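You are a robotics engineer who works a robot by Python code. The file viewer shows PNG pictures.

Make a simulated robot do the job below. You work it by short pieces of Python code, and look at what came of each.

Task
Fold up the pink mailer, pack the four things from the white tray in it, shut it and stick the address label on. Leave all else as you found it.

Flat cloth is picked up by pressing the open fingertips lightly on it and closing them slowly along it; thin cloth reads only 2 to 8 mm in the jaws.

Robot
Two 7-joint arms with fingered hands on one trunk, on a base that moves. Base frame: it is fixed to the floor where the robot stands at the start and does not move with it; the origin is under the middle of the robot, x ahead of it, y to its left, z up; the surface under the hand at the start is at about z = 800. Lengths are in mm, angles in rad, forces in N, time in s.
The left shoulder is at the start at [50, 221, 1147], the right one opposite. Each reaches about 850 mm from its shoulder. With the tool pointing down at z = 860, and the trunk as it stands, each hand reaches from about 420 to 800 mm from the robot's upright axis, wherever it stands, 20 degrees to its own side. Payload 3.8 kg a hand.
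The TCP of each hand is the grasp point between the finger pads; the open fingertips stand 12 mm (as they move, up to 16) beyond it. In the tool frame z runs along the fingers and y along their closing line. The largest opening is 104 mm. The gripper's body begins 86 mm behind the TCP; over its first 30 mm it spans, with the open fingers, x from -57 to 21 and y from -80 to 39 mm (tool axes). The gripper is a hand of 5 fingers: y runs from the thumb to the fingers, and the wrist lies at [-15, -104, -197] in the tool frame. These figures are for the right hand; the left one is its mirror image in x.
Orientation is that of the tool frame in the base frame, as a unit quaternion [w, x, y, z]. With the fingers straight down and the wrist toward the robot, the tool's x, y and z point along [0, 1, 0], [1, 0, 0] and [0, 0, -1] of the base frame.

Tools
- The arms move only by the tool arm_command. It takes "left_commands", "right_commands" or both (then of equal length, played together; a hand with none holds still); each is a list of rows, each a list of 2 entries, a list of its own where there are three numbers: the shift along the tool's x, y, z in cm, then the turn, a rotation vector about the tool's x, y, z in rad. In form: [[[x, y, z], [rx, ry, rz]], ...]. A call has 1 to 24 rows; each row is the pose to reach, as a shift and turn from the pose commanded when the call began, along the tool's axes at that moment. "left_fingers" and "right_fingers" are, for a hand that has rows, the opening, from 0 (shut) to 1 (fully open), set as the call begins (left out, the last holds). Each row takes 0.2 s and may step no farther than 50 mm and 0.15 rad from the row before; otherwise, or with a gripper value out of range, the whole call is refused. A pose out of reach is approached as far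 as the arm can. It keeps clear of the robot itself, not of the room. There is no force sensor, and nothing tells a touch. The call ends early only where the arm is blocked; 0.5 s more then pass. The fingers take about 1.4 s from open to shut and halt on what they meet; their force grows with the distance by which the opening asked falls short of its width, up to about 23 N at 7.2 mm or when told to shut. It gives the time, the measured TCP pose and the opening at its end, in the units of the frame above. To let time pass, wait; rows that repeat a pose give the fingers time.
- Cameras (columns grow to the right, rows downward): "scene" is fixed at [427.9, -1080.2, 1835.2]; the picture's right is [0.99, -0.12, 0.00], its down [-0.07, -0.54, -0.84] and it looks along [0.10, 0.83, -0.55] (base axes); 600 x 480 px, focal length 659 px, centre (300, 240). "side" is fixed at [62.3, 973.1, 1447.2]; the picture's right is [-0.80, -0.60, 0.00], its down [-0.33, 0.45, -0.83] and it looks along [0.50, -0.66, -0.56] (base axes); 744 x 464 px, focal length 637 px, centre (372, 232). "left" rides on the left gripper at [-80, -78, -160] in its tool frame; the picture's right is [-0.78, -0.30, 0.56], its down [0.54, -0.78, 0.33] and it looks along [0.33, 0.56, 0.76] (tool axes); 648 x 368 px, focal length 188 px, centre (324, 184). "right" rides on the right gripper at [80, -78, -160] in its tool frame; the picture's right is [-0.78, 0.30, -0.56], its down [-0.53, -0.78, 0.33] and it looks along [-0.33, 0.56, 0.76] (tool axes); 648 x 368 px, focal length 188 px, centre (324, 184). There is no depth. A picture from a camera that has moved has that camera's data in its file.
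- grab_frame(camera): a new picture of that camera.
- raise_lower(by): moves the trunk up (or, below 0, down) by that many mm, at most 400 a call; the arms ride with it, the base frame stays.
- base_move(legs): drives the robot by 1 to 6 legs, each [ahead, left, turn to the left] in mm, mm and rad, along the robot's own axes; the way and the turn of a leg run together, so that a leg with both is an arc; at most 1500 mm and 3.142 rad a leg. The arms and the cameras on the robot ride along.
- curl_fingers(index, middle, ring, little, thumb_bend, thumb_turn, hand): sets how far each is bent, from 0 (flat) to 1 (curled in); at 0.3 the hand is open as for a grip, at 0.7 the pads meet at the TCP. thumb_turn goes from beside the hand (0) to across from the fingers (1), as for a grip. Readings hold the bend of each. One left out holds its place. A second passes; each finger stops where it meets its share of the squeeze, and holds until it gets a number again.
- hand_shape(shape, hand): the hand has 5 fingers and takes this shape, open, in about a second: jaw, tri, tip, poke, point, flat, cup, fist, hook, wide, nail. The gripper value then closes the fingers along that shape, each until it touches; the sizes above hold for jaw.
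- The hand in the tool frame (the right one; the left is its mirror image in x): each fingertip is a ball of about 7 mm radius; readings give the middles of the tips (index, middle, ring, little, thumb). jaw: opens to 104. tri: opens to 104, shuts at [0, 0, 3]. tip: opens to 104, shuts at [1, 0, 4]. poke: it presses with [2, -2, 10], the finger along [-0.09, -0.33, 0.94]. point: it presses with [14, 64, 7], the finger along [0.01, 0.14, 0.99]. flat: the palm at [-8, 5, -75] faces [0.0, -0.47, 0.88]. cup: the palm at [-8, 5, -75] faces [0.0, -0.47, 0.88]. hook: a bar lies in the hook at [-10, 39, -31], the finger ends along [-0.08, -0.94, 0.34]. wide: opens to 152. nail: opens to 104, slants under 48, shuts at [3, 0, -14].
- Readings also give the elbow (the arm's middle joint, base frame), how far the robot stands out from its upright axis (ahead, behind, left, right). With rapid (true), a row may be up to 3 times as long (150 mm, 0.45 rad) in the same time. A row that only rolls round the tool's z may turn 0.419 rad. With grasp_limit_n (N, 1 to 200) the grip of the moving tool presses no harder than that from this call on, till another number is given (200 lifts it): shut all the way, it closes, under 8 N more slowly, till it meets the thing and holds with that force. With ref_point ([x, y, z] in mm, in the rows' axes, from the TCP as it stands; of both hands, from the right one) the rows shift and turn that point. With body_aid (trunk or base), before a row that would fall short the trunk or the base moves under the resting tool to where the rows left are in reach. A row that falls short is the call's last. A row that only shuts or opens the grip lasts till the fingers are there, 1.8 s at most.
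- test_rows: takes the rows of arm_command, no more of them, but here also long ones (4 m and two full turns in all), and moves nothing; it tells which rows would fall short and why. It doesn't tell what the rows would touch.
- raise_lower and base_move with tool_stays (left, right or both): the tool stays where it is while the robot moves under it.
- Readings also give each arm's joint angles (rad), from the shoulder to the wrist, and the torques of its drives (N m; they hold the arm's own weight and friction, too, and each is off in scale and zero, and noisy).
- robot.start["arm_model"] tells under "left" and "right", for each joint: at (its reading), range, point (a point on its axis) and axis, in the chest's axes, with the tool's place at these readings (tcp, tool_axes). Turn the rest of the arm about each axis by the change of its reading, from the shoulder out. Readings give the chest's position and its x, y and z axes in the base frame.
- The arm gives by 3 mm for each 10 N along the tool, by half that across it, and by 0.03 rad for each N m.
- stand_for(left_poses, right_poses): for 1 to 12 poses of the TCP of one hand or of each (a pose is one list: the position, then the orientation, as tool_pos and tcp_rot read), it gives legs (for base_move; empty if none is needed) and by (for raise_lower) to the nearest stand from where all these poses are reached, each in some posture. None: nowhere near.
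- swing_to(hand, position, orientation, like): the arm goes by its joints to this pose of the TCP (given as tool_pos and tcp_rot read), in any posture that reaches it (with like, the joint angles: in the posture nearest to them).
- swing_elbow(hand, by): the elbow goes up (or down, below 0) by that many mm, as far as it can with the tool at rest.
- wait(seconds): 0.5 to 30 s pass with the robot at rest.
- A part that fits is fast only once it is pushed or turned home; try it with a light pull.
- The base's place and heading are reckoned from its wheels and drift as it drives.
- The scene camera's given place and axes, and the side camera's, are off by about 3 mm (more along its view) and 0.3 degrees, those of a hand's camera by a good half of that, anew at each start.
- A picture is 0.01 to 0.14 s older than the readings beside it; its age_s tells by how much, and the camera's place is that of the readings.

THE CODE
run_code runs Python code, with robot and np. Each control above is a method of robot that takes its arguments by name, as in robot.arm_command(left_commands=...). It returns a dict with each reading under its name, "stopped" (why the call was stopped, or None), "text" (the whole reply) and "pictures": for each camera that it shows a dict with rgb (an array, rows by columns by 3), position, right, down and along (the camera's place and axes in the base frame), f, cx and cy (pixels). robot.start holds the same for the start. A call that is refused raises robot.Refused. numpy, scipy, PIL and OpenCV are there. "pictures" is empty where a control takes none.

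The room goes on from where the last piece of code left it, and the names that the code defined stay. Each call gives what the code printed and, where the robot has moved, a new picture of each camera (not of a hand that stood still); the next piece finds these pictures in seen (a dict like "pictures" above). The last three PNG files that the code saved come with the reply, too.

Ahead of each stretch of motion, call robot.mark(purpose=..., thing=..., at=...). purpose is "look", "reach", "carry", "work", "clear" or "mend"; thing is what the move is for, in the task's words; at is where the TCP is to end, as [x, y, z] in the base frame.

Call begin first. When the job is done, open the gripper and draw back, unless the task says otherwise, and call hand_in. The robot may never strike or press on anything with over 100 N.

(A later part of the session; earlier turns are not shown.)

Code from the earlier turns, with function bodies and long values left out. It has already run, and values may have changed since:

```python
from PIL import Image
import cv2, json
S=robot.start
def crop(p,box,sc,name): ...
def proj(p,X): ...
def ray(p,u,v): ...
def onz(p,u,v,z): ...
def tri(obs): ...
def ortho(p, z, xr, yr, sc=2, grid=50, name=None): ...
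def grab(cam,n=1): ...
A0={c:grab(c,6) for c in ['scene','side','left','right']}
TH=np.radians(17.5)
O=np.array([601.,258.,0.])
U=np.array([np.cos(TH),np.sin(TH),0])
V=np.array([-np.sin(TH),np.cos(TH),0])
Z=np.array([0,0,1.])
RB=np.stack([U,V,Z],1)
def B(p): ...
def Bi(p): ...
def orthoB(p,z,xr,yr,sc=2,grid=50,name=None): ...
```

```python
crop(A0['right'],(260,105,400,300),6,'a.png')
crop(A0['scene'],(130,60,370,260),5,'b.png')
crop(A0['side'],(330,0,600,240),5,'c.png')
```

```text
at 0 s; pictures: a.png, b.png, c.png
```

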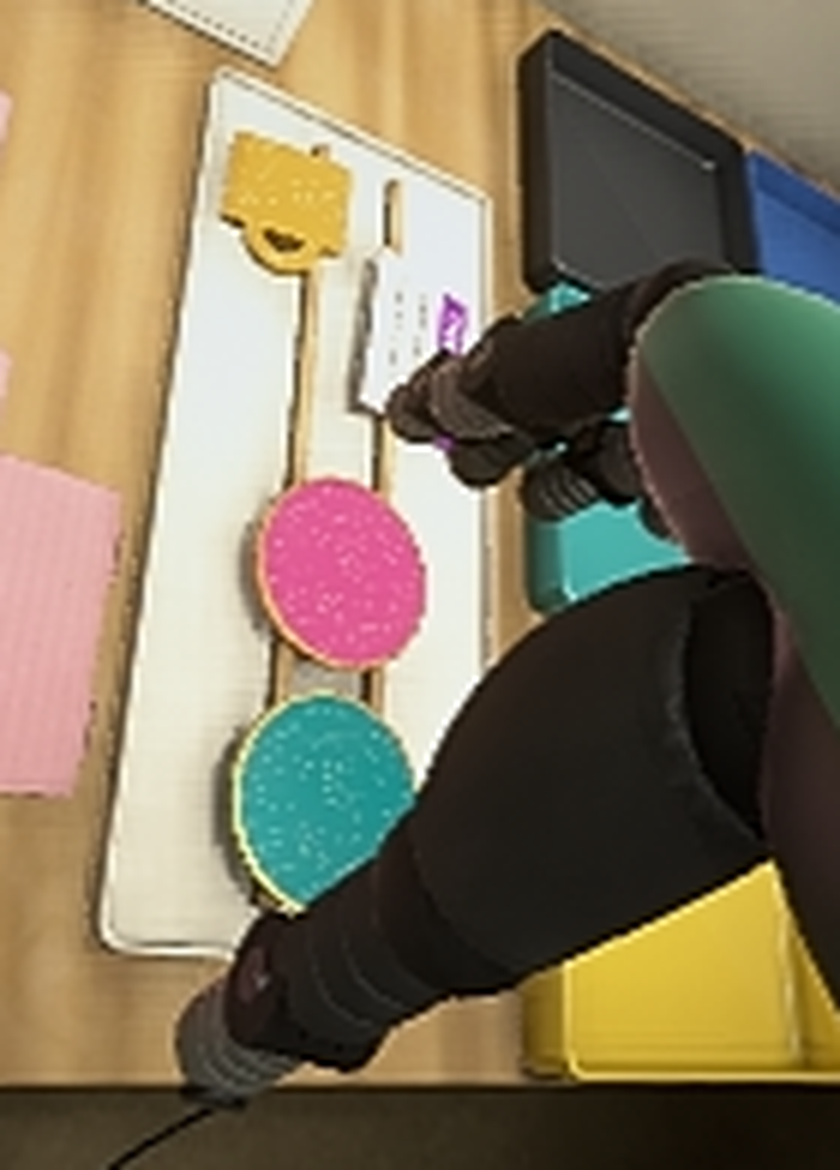

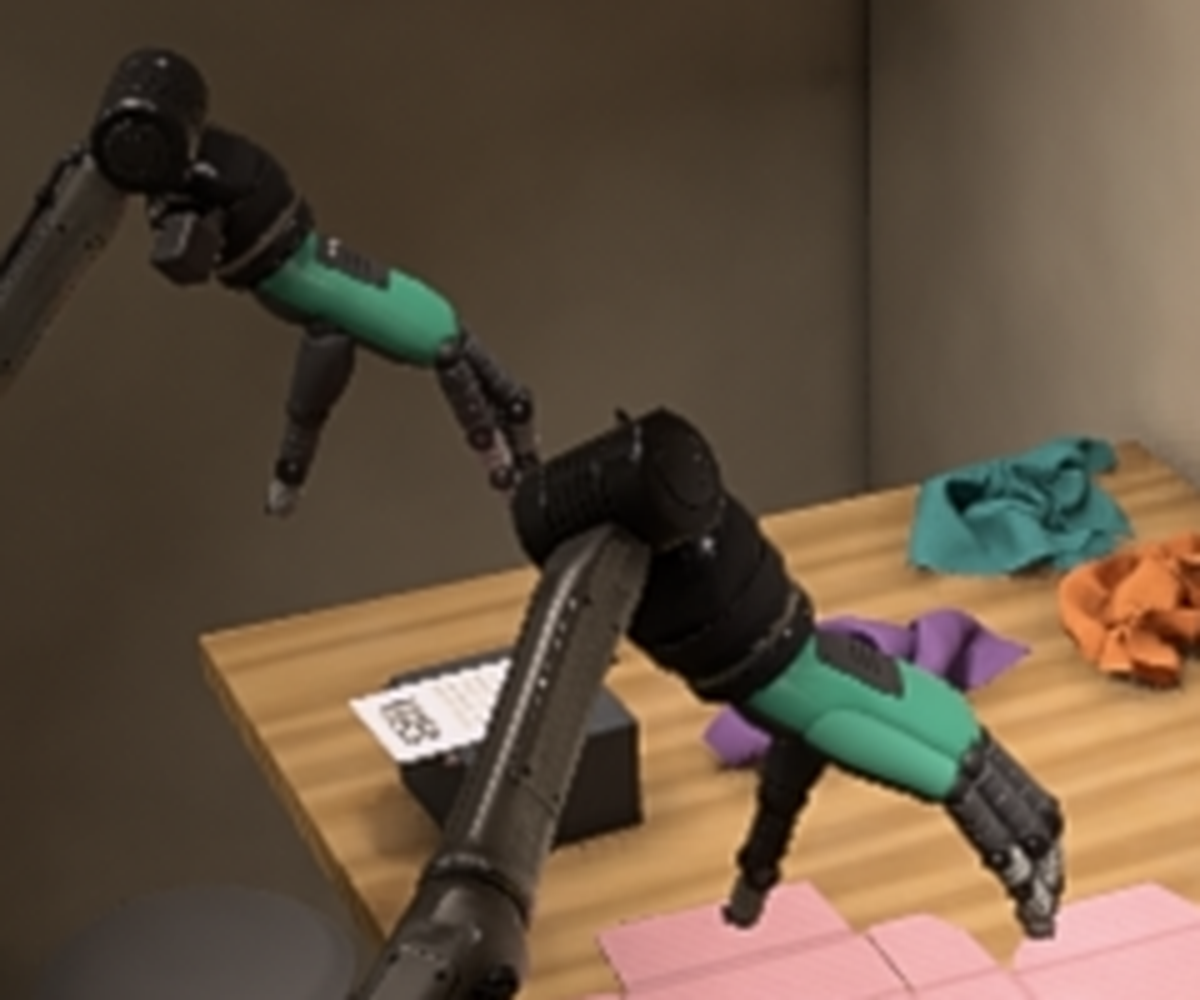

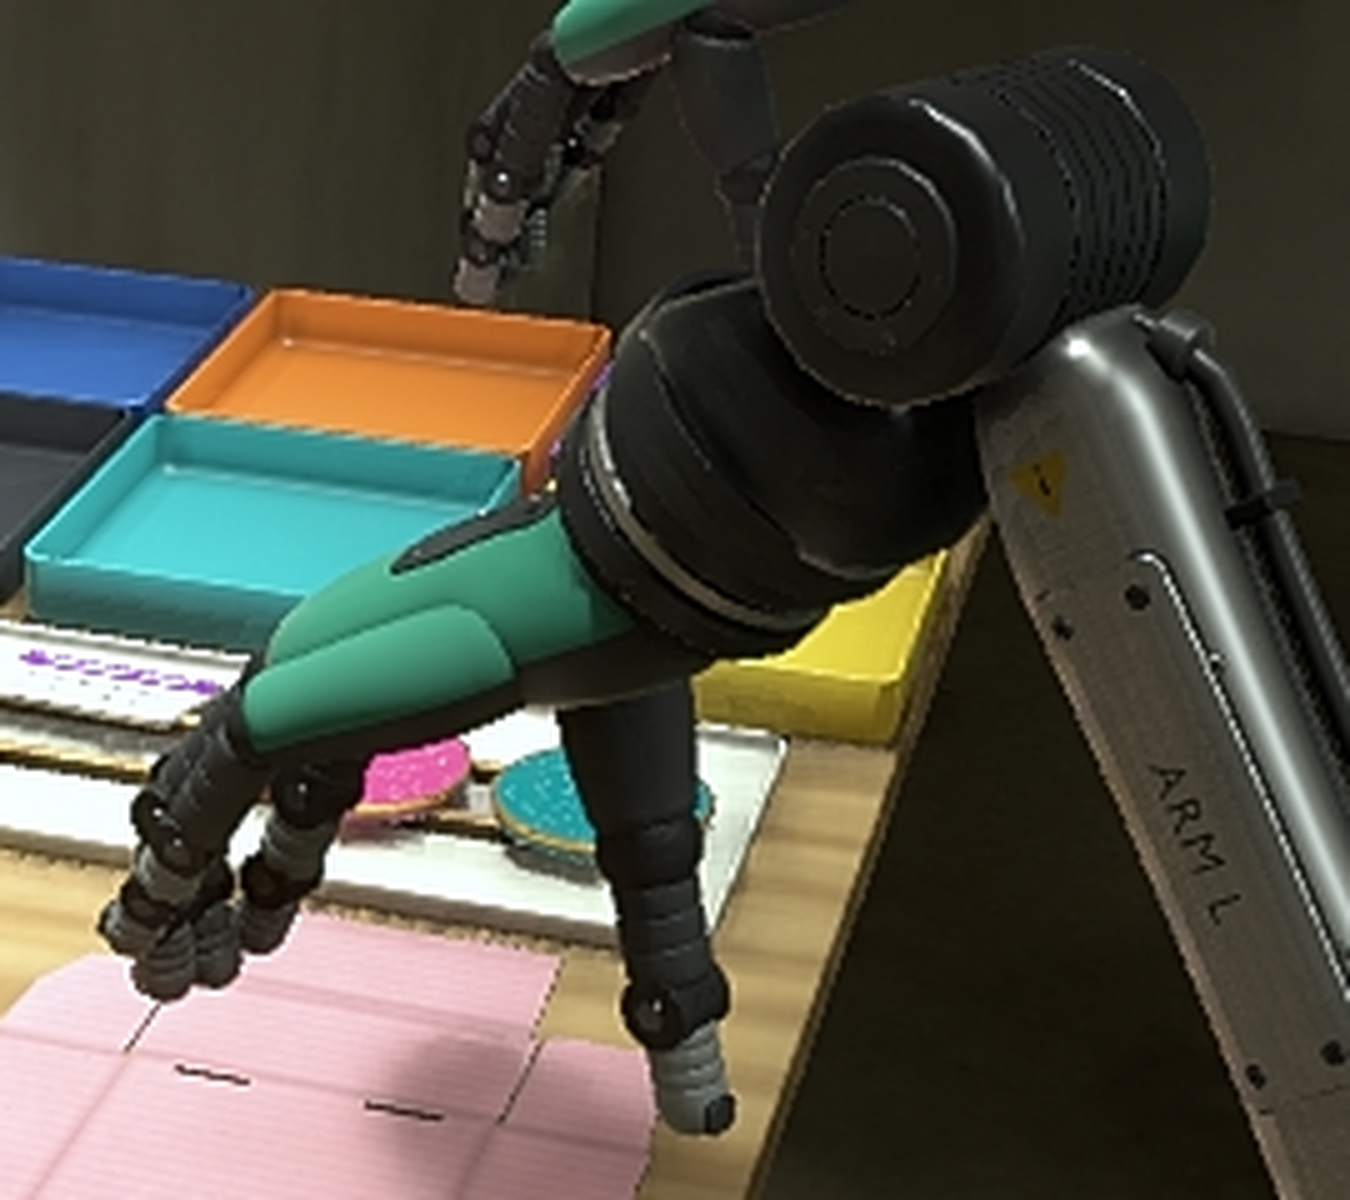

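```python
from scipy.spatial.transform import Rotation as Rot
# refine the fixed cameras against the hand cameras, using the blank's features
crop(A0['left'],(290,200,390,310),8,'a.png')
crop(A0['left'],(490,230,648,368),6,'b.png')
crop(A0['right'],(30,320,260,368),6,'c.png')
sd,sc_,lf,rt=A0['side'],A0['scene'],A0['left'],A0['right']
def s1(x,y): return (sd,230+x/6,330+y/6)
def c1(x,y): return (sc_,130+x/5,60+y/5)
for nm,obs in {'label FL':[s1(835,648),c1(348,700)],'label FR':[s1(938,335),c1(398,763)],'printer BR top':[s1(305,140),c1(640,725)]}.items():
    X,e=tri(obs); print(nm,np.round(Bi(X),1),e)
def c2(x,y): return (sc_,290+x/6,295+y/6)
def r2(x,y): return (rt,260+x/6,105+y/6)
def s2(x,y): return (sd,260+x/6,105+y/6)
for nm,obs in {'pink':[c2(612,408),r2(343,570)],'teal':[c2(355,494),r2(327,800)],'mug hole':[c2(920,205),r2(283,240),s2(373,272)],'rail1 end':[c2(1122,195),r2(322,148),s2(195,235)],'rail2 end':[c2(1205,270),r2(393,182),s2(250,177)],'tray far left':[c2(1050,80),r2(218,70),s2(78,298)]}.items():
    X,e=tri(obs); print(nm,np.round(Bi(X),1),e)
```

```text
label FL [-143.1  420.2  874.6] [array([-4.2, -2.4]), array([-1.6,  0.7])]
label FR [-137.6  341.9  873.2] [array([-3.5, -2. ]), array([-1.5,  0.7])]
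printer BR top [  6.  330.5 869. ] [array([-2.6, -1.8]), array([-1.1,  0.7])]
pink [  52.8 -346.3  818.8] [array([-0.9,  0.5]), array([ 0.3, -0.8])]
teal [ -53.2 -345.7  819.5] [array([-1.1,  0.3]), array([ 0.4, -0.9])]
mug hole [ 218.6 -299.   818.7] [array([-1.4,  0.4]), array([0.7, 0.5]), array([-2. , -0.4])]
rail1 end [ 299.4 -320.8  810.5] [array([-1.5,  0.8]), array([ 0.6, -0. ]), array([-1.5, -0.4])]
rail2 end [ 299.8 -370.   811.3] [array([-1.8,  0.9]), array([ 1. , -0.1]), array([-1.7, -0.1])]
tray far left [ 314.1 -253.2  813.9] [array([-1.5,  0.6]), array([0.9, 0.1]), array([-1.7, -0.2])]
at 0 s; pictures: a.png, b.png, c.png
```

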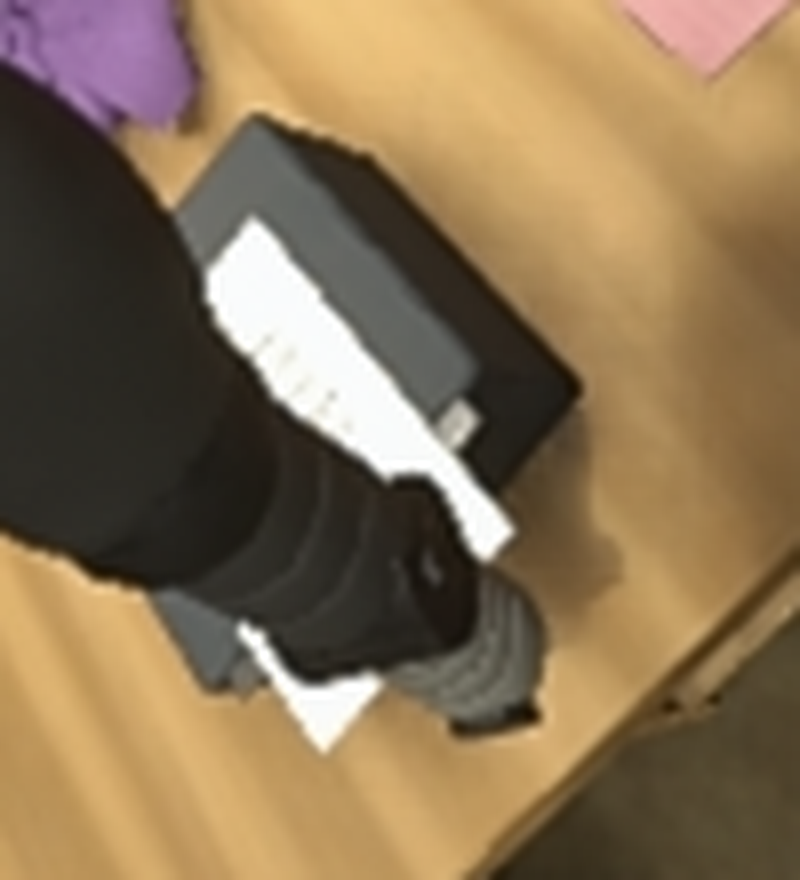

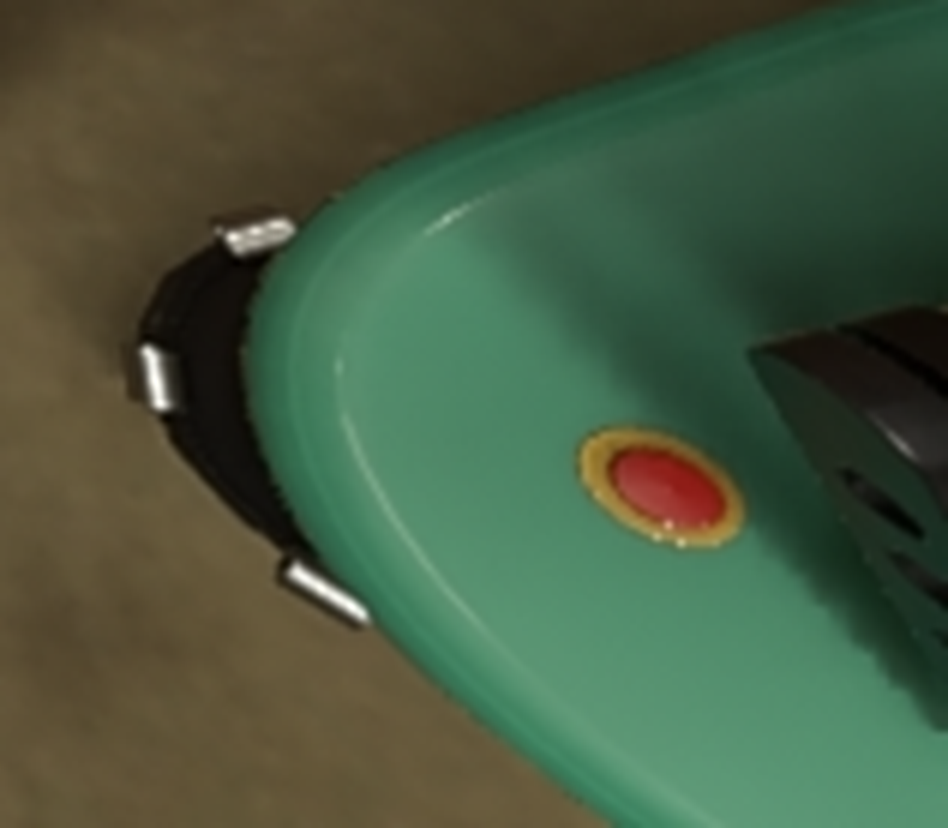

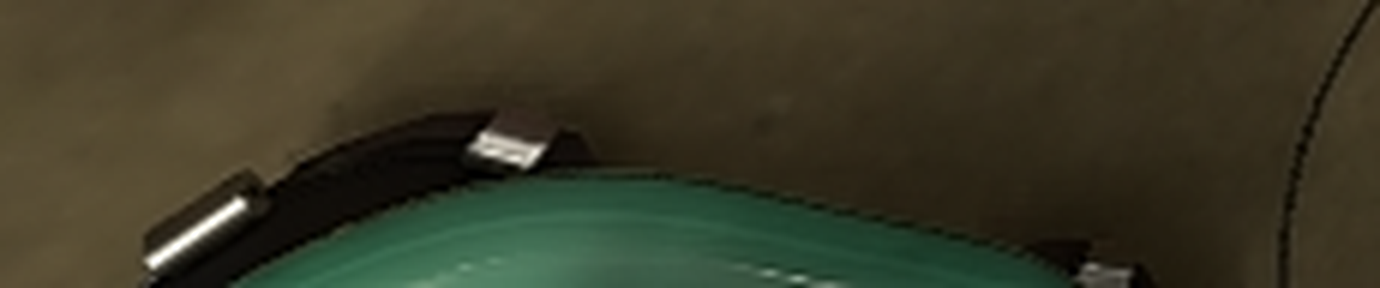

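```python
from scipy.optimize import least_squares
def l3(x,y): return (lf,490+x/6,230+y/6)
def r3(x,y): return (rt,30+x/6,320+y/6)
for nm,obs in {'b1':[l3(258,235),r3(507,152)],'b2':[l3(155,378),r3(197,233)]}.items():
    X,e=tri(obs); print(nm,np.round(X),e)
# align each camera to the right-hand camera through the rectified pictures (ECC on the pink mask / edges)
def edgeimg(im):
    im=im.astype(np.float32)
    f=(im[...,2]-im[...,1])/(im.sum(-1)+30)
    return cv2.GaussianBlur(f,(0,0),1.5)
def camrot(p,w,t=(0,0,0)):
    q=dict(p);R=Rot.from_rotvec(w).as_matrix()
    for k in ['right','down','along']: q[k]=R@p[k]
    q['position']=p['position']+np.asarray(t,float);return q
ref=edgeimg(orthoB(rt,801.5,(-150,335),(-245,245),1,0))
refl=edgeimg(orthoB(lf,801.5,(-150,335),(-245,245),1,0))
def valid(p): 
    im=orthoB(p,801.5,(-150,335),(-245,245),1,0).astype(float)
    m=(im.sum(-1)>330).astype(np.uint8)
    m=cv2.morphologyEx(m,cv2.MORPH_CLOSE,np.ones((7,7),np.uint8))
    return cv2.erode(m,np.ones((13,13),np.uint8))
CORR={}
for nm,p in [('left',lf),('side',sd),('scene',sc_)]:
    im=edgeimg(orthoB(p,801.5,(-150,335),(-245,245),1,0))
    m=valid(p)&valid(rt)
    W=np.eye(2,3,dtype=np.float32)
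    cc,W=cv2.findTransformECC(ref,im,W,cv2.MOTION_AFFINE,(3,200,1e-7),m,1)
    pts=np.array([[u,v] for u in (-130,100,320) for v in (-200,0,200)],float)
    px=np.stack([245-pts[:,1],335-pts[:,0],np.ones(9)],1)@W.T
    app=np.stack([335-px[:,1],245-px[:,0]],1)
    print(nm,cc,np.round(app-pts,1).tolist())
    uv=proj(p,B(np.c_[app,np.full(9,801.5)])); Xt=B(np.c_[pts,np.full(9,801.5)])
    r=least_squares(lambda x: np.r_[((proj(camrot(p,x[:3],x[3:]),Xt)-uv)/0.3).ravel(),x[:3]/0.005,x[3:]/3],np.zeros(6))
    print(np.round(r.x,4),np.abs(r.fun[:18]).max()*0.3); CORR[nm]=r.x
```

```text
b1 [212. 179. 164.] [array([0.2, 0. ]), array([ 0. , -0.2])]
b2 [161. 277. 170.] [array([0.3, 0.1]), array([ 0.1, -0.3])]
left 0.9961147968088323 [[-0.0, -0.7], [-0.1, -0.1], [-0.1, 0.6], [0.3, -1.6], [0.3, -0.9], [0.3, -0.3], [0.7, -2.4], [0.6, -1.8], [0.6, -1.1]]
[ 0.0016  0.0017  0.0023  0.539  -1.1694  0.2902] 0.2863296050522024
side 0.9978261604319444 [[-2.8, -1.6], [-2.8, -2.2], [-2.9, -2.7], [-3.7, -2.4], [-3.7, -2.9], [-3.8, -3.5], [-4.6, -3.1], [-4.6, -3.6], [-4.7, -4.2]]
[ 1.0000e-03  1.2000e-03  1.4000e-03 -1.3570e-01  5.2494e+00  4.1946e+00] 0.20893259450105006
scene 0.9862745646764707 [[6.0, -0.6], [6.8, -3.0], [7.6, -5.4], [5.5, 0.8], [6.3, -1.6], [7.1, -4.1], [5.1, 2.1], [5.9, -0.3], [6.7, -2.7]]
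[ 1.0000e-03  5.6000e-03  2.6000e-03  1.8858e+00 -8.4639e+00  5.0355e+00] 0.6663038181882827
at 0 s; pictures: none, as the robot has not moved
```

```python
AM=S['arm_model']
def fk(h,q,full=False):
    m=AM[h]; R=np.eye(3); t=np.zeros(3); pts=[]; ax=[]
    for i in range(7):
        a=np.array(m['axis'][i]);a=a/np.linalg.norm(a);p=np.array(m['point'][i])
        pts.append(R@p+t); ax.append(R@a)
        Ri=Rot.from_rotvec(a*(q[i]-m['at'][i])).as_matrix()
        t=R@(p-Ri@p)+t; R=R@Ri
    P=R@np.array(m['tcp'])+t; T=R@np.array(m['tool_axes']).T
    return (P,T,np.array(pts),np.array(ax)) if full else (P,T)
def ik(h,P,T,q0,wreg=0.5):
    m=AM[h]; lo,hi=np.array(m['range']).T
    q0=np.clip(q0,lo+0.031,hi-0.031)
    def f(q):
        p,t=fk(h,q)
        return np.r_[p-P,200*Rot.from_matrix(t@T.T).as_rotvec(),wreg*(q-q0)]
    r=least_squares(f,q0,bounds=(lo+0.03,hi-0.03),max_nfev=60)
    return r.x,np.linalg.norm(r.fun[:6])
RD=np.array([[0,1,0],[1,0,0],[0,0,-1.]]).T
def ori(yaw=0,tilt=0,roll=0):
    # in box frame. yaw about z (deg); tilt>0: fingers point forward (+y tool side); roll about heading
    Rz=Rot.from_euler('z',yaw,degrees=True).as_matrix()
    return Rz@Rot.from_euler('x',roll,degrees=True).as_matrix()@Rot.from_euler('y',-tilt,degrees=True).as_matrix()@RD
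print(np.round(ori(0,30),2))
def chest_for(u,v,dz=0,pitch=8.1):
    Rc=Rot.from_euler('y',pitch,degrees=True).as_matrix()
    return np.array([u+10,v,1153+dz]),Rc
tests={'frontwall':('left',[-120,40,800],ori(-20)),
 'front end':('left',[-30,40,830],ori(-20)),
 'hold':('right',[-20,-50,810],ori(45)),
 'dust':('left',[215,135,800],ori(-70)),
 'dust2':('left',[165,120,800],ori(-56)),
 'sideL':('left',[0,220,800],ori(-90)),
 'sideL pinch':('left',[0,113,825],ori(-90)),
 'mug':('right',[255,-295,820],ori(0)),
 'label':('left',[-125,380,875],ori(0,60)),
 'lidtop':('left',[60,0,1030],ori(0,60))}
for u0 in (-620,-560,-520):
  for dz in (0,100):
    c,Rc=chest_for(u0,0,dz); out=[]
    for k,(h,P,T) in tests.items():
        q0=np.array([0.8,0.8,0,1.5,0.5,-1.2,0]) if h=='left' else np.array([0.8,0.8,0,1.5,-0.5,1.2,0])
        q,e=ik(h,Rc.T@(np.array(P)-c),Rc.T@T,q0)
        out.append(f"{k}:{e:.0f}/el{q[3]:.1f}")
    print(u0,dz,' '.join(out))
def quat(R):
    q=Rot.from_matrix(R).as_quat(); return [q[3],q[0],q[1],q[2]]
def mat(q): return Rot.from_quat([q[1],q[2],q[3],q[0]]).as_matrix()
def pose(P,T): return list(map(float,B(P)))+list(map(float,quat(RB@T)))
r=robot.stand_for(left_poses=[pose(P,T) for h,P,T in tests.values() if h=='left'],right_poses=[pose(P,T) for k,(h,P,T) in tests.items() if h=='right' and k!='mug'])
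print(r['text'])
```

```text
[[ 0.    0.87  0.5 ]
 [ 1.    0.    0.  ]
 [ 0.    0.5  -0.87]]
-620 0 frontwall:0/el1.9 front end:0/el1.6 hold:0/el1.4 dust:111/el0.2 dust2:60/el0.2 sideL:0/el0.5 sideL pinch:0/el0.7 mug:92/el0.2 label:0/el2.0 lidtop:0/el1.6
-620 100 frontwall:0/el1.7 front end:0/el1.4 hold:0/el1.2 dust:134/el0.2 dust2:84/el0.2 sideL:15/el0.2 sideL pinch:3/el0.2 mug:117/el0.2 label:0/el1.7 lidtop:0/el1.5
-560 0 frontwall:0/el2.1 front end:0/el1.8 hold:0/el1.7 dust:68/el0.2 dust2:17/el0.2 sideL:0/el1.1 sideL pinch:0/el1.2 mug:44/el0.2 label:0/el2.1 lidtop:0/el1.9
-560 100 frontwall:0/el1.9 front end:0/el1.7 hold:14/el1.4 dust:91/el0.2 dust2:41/el0.2 sideL:0/el0.8 sideL pinch:0/el1.0 mug:69/el0.2 label:0/el1.8 lidtop:0/el1.7
-520 0 frontwall:0/el2.2 front end:0/el2.0 hold:0/el1.9 dust:40/el0.2 dust2:0/el0.6 sideL:0/el1.4 sideL pinch:0/el1.5 mug:14/el0.2 label:0/el2.2 lidtop:0/el2.0
-520 100 frontwall:0/el2.0 front end:0/el1.8 hold:0/el1.7 dust:63/el0.2 dust2:13/el0.2 sideL:0/el1.1 sideL pinch:0/el1.3 mug:37/el0.2 label:0/el1.8 lidtop:0/el1.8
legs: [[150.0, 225.0, 0.0]]
by: 0.0
at 0 s; pictures: scene, side
```

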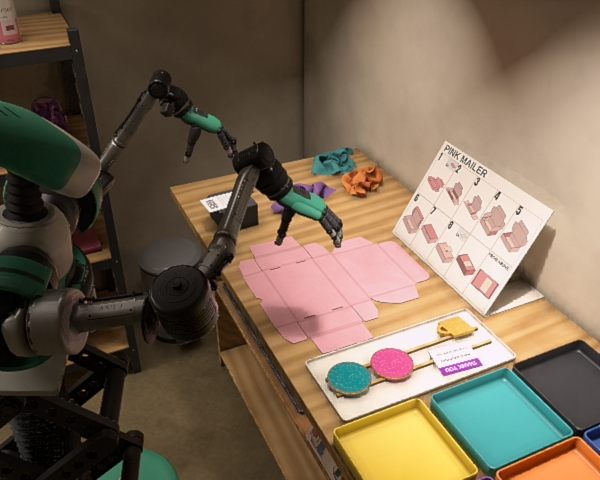

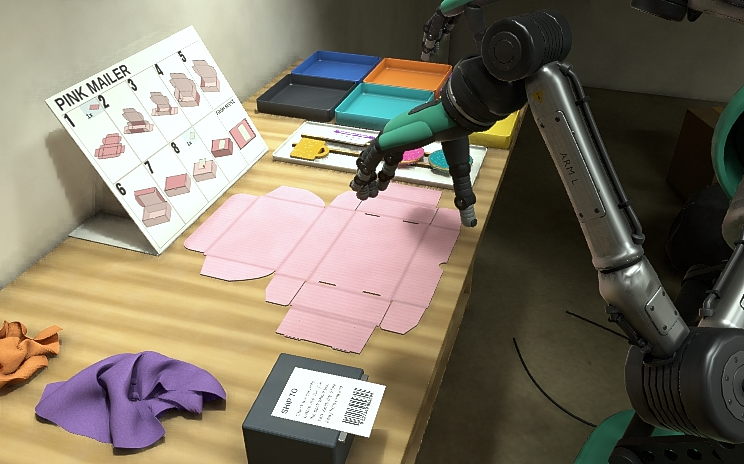

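```python
O=np.array([601.,258.,800.])
def setframe(o,th):
    global O,TH,RB
    O=np.array(o,float);TH=th
    RB=Rot.from_euler('z',th).as_matrix()
def toB(p):
    q=dict(p); q['position']=Bi(p['position'])
    for k in ['right','down','along']: q[k]=p[k]@RB
    return q
FIX={}
for nm,p in [('side',sd),('scene',sc_)]:
    q=toB(camrot(p,CORR[nm][:3],CORR[nm][3:])); FIX[nm]={k:q[k] for k in ['position','right','down','along']}
Z0={}
def camB(nm,p):
    if nm in FIX:
        q=dict(p);q.update(FIX[nm]);return q
    return toB(p)
Z0={k:camB(k,p) for k,p in A0.items()}
def G(nm,n=3): return camB(nm,grab(nm,n))
tgt=B([-500,0,0])[:2]; x,y,hd=S['robot x, y, heading']
d=Rot.from_euler('z',-hd).as_matrix()[:2,:2]@(tgt-[x,y]); th=TH-hd
Vm=np.array([[np.sin(th),-(1-np.cos(th))],[1-np.cos(th),np.sin(th)]])/th
leg=np.linalg.solve(Vm,d); print(tgt,leg,th)
robot.mark(purpose='reach',thing='pink mailer',at=list(map(float,B([-123,461,284]))))
r=robot.base_move(legs=[[float(leg[0]),float(leg[1]),float(th)]])
print(r['text'])
```

```text
[124.14152463 107.64710025] [137.76613727  84.40546823] 0.30743261909900765
time_s: 2.2
left_tool_pos: [338.9, 661.1, 1083.7]
left_tcp_rot: [0.0, 0.587, 0.81, -0.002]
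left_gripper_width: 103.8
left_shape: jaw
left_bend: [0.3, 0.3, 0.3, 0.3, 0.3, 0.97]
left_fingertips: [[-5.3, 57.9, 3.5], [10.9, 59.1, 4.1], [27.9, 60.3, -0.4], [43.1, 56.4, -18.4], [0.6, -58.1, 2.5]]
left_joint angles: [0.105, 1.073, 0.85, 2.086, 1.283, -1.84, 0.126]
left_joint torques: [6.89, 10.58, 3.6, 1.51, -0.22, 0.61, 0.13]
left_elbow: [35.1, 589.6, 1024.3]
right_tool_pos: [653.6, 331.9, 1087.1]
right_tcp_rot: [0.0, 0.588, 0.809, -0.001]
right_gripper_width: 103.6
right_shape: jaw
right_bend: [0.3, 0.3, 0.3, 0.3, 0.3, 0.97]
right_fingertips: [[6.2, 57.4, 2.5], [-10.6, 59.6, 3.0], [-28.0, 58.9, -0.4], [-43.8, 56.2, -19.3], [-0.1, -59.8, 2.5]]
right_joint angles: [1.799, 0.19, -1.276, 1.405, -2.14, 1.634, -2.028]
right_joint torques: [19.38, 0.68, 9.96, 0.36, -0.5, -0.15, 0.19]
right_elbow: [522.3, -24.4, 1179.6]
trunk travel left (down, up): [-225.0, 231.0]
robot x, y, heading: [124.7, 104.5, 0.316]
stands out: [653.0, 349.0, 553.0, 349.0]
chest position: [131.0, 109.3, 1152.7]
chest axes: [[0.9414, 0.3061, -0.1418], [-0.3093, 0.951, -0.0009], [0.1346, 0.0447, 0.9899]]
at 2 s; pictures: scene, right, left, side
```

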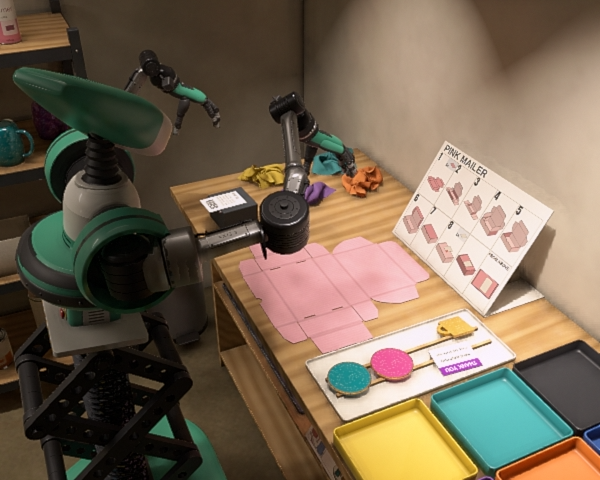

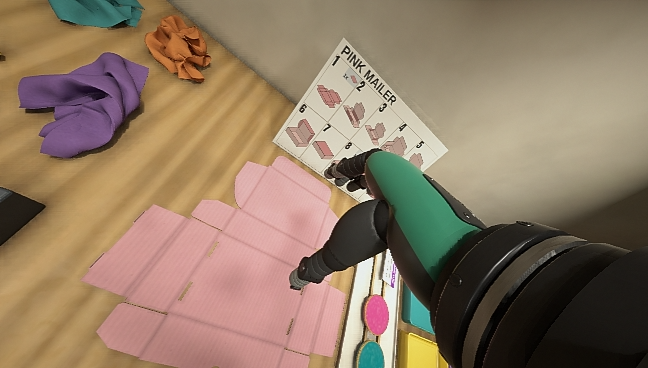

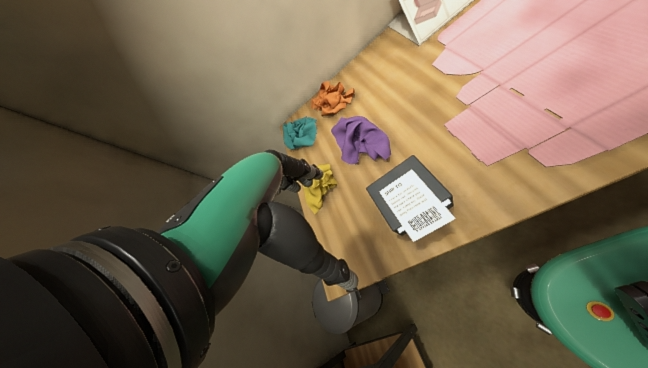

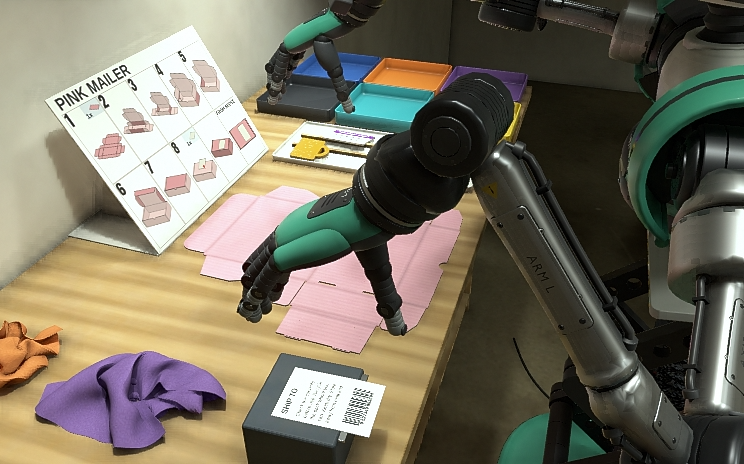

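```python
def regist(p,refp,xr=(-150,335),yr=(-245,245),z=1.5):
    def val(p):
        im=ortho(p,z,xr,yr,1,0).astype(float); m=(im.sum(-1)>300).astype(np.uint8)
        m=cv2.morphologyEx(m,cv2.MORPH_CLOSE,np.ones((7,7),np.uint8)); return cv2.erode(m,np.ones((13,13),np.uint8))
    a=edgeimg(ortho(refp,z,xr,yr,1,0)); b=edgeimg(ortho(p,z,xr,yr,1,0)); m=val(p)&val(refp)
    W=np.eye(2,3,dtype=np.float32)
    cc,W=cv2.findTransformECC(a,b,W,cv2.MOTION_EUCLIDEAN,(3,300,1e-7),m,1)
    pts=np.array([[0,0],[0,200],[200,0]],float)
    px=np.stack([yr[1]-pts[:,1],xr[1]-pts[:,0],np.ones(3)],1)@W.T
    app=np.stack([xr[1]-px[:,1],yr[1]-px[:,0]],1)
    d=app[2]-app[0]
    return cc,np.round(app[0],1),round(np.degrees(np.arctan2(d[1],d[0])),2)
Z1={k:G(k,4) for k in ['left','right','side','scene']}
print('right',regist(Z1['right'],Z0['right']),regist(Z1['right'],Z0['left']))
print('left',regist(Z1['left'],Z0['right']),regist(Z1['left'],Z0['left']))
robot.mark(purpose='reach',thing='pink mailer',at=list(map(float,B([-120,40,10]))))
r=robot.hand_shape(shape='nail',hand='left')
r=robot.hand_shape(shape='poke',hand='right')
print(r['text'])
p=G('side');crop(p,(220,120,500,360),5,'a.png')
p=G('left');crop(p,(230,130,390,310),7,'b.png')
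p=G('right');crop(p,(270,130,430,310),7,'c.png')
```

```text
right (0.9977212600885017, array([-1.8,  3.7]), np.float64(0.34)) (0.9939052874345957, array([-1.9,  4.7]), np.float64(0.35))
left (0.9982332706830572, array([-2.1,  2.1]), np.float64(0.19)) (0.9980220002324098, array([-2. ,  2.8]), np.float64(0.22))
time_s: 4.7
left_tool_pos: [338.0, 660.4, 1083.8]
left_tcp_rot: [0.0, 0.587, 0.81, -0.001]
left_gripper_width: 98.5
left_shape: nail
left_bend: [0.31, 0.93, 0.95, 0.96, 0.3, 0.97]
left_fingertips: [[0.6, 57.8, 2.6], [9.2, -4.2, -47.3], [25.4, -7.2, -54.8], [36.1, -8.4, -62.4], [-0.1, -61.0, 1.9]]
left_joint angles: [0.105, 1.073, 0.85, 2.086, 1.283, -1.84, 0.126]
left_joint torques: [6.3, 10.11, 3.66, 1.79, -0.31, 0.6, 0.17]
left_elbow: [37.2, 588.5, 1024.5]
right_tool_pos: [652.9, 331.4, 1087.1]
right_tcp_rot: [0.0, 0.588, 0.809, 0.0]
right_gripper_width: 0.1
right_shape: poke
right_bend: [0.68, 0.9, 0.93, 0.93, 1.0, 0.95]
right_fingertips: [[2.2, 4.4, 3.2], [-8.9, -4.5, -42.3], [-25.1, -6.8, -53.2], [-38.8, -8.7, -55.8], [10.5, 0.1, -39.4]]
right_joint angles: [1.799, 0.19, -1.276, 1.405, -2.14, 1.634, -2.028]
right_joint torques: [19.47, 1.06, 10.27, 0.45, -0.5, -0.14, 0.14]
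right_elbow: [522.2, -22.8, 1182.8]
trunk travel left (down, up): [-225.0, 231.0]
robot x, y, heading: [124.5, 104.2, 0.316]
stands out: [621.0, 349.0, 553.0, 349.0]
chest position: [132.2, 108.4, 1152.8]
chest axes: [[0.9416, 0.3059, -0.141], [-0.309, 0.9511, -0.0001], [0.134, 0.0437, 0.99]]
at 5 s; pictures: scene, right, left, side, a.png, b.png, c.png
```

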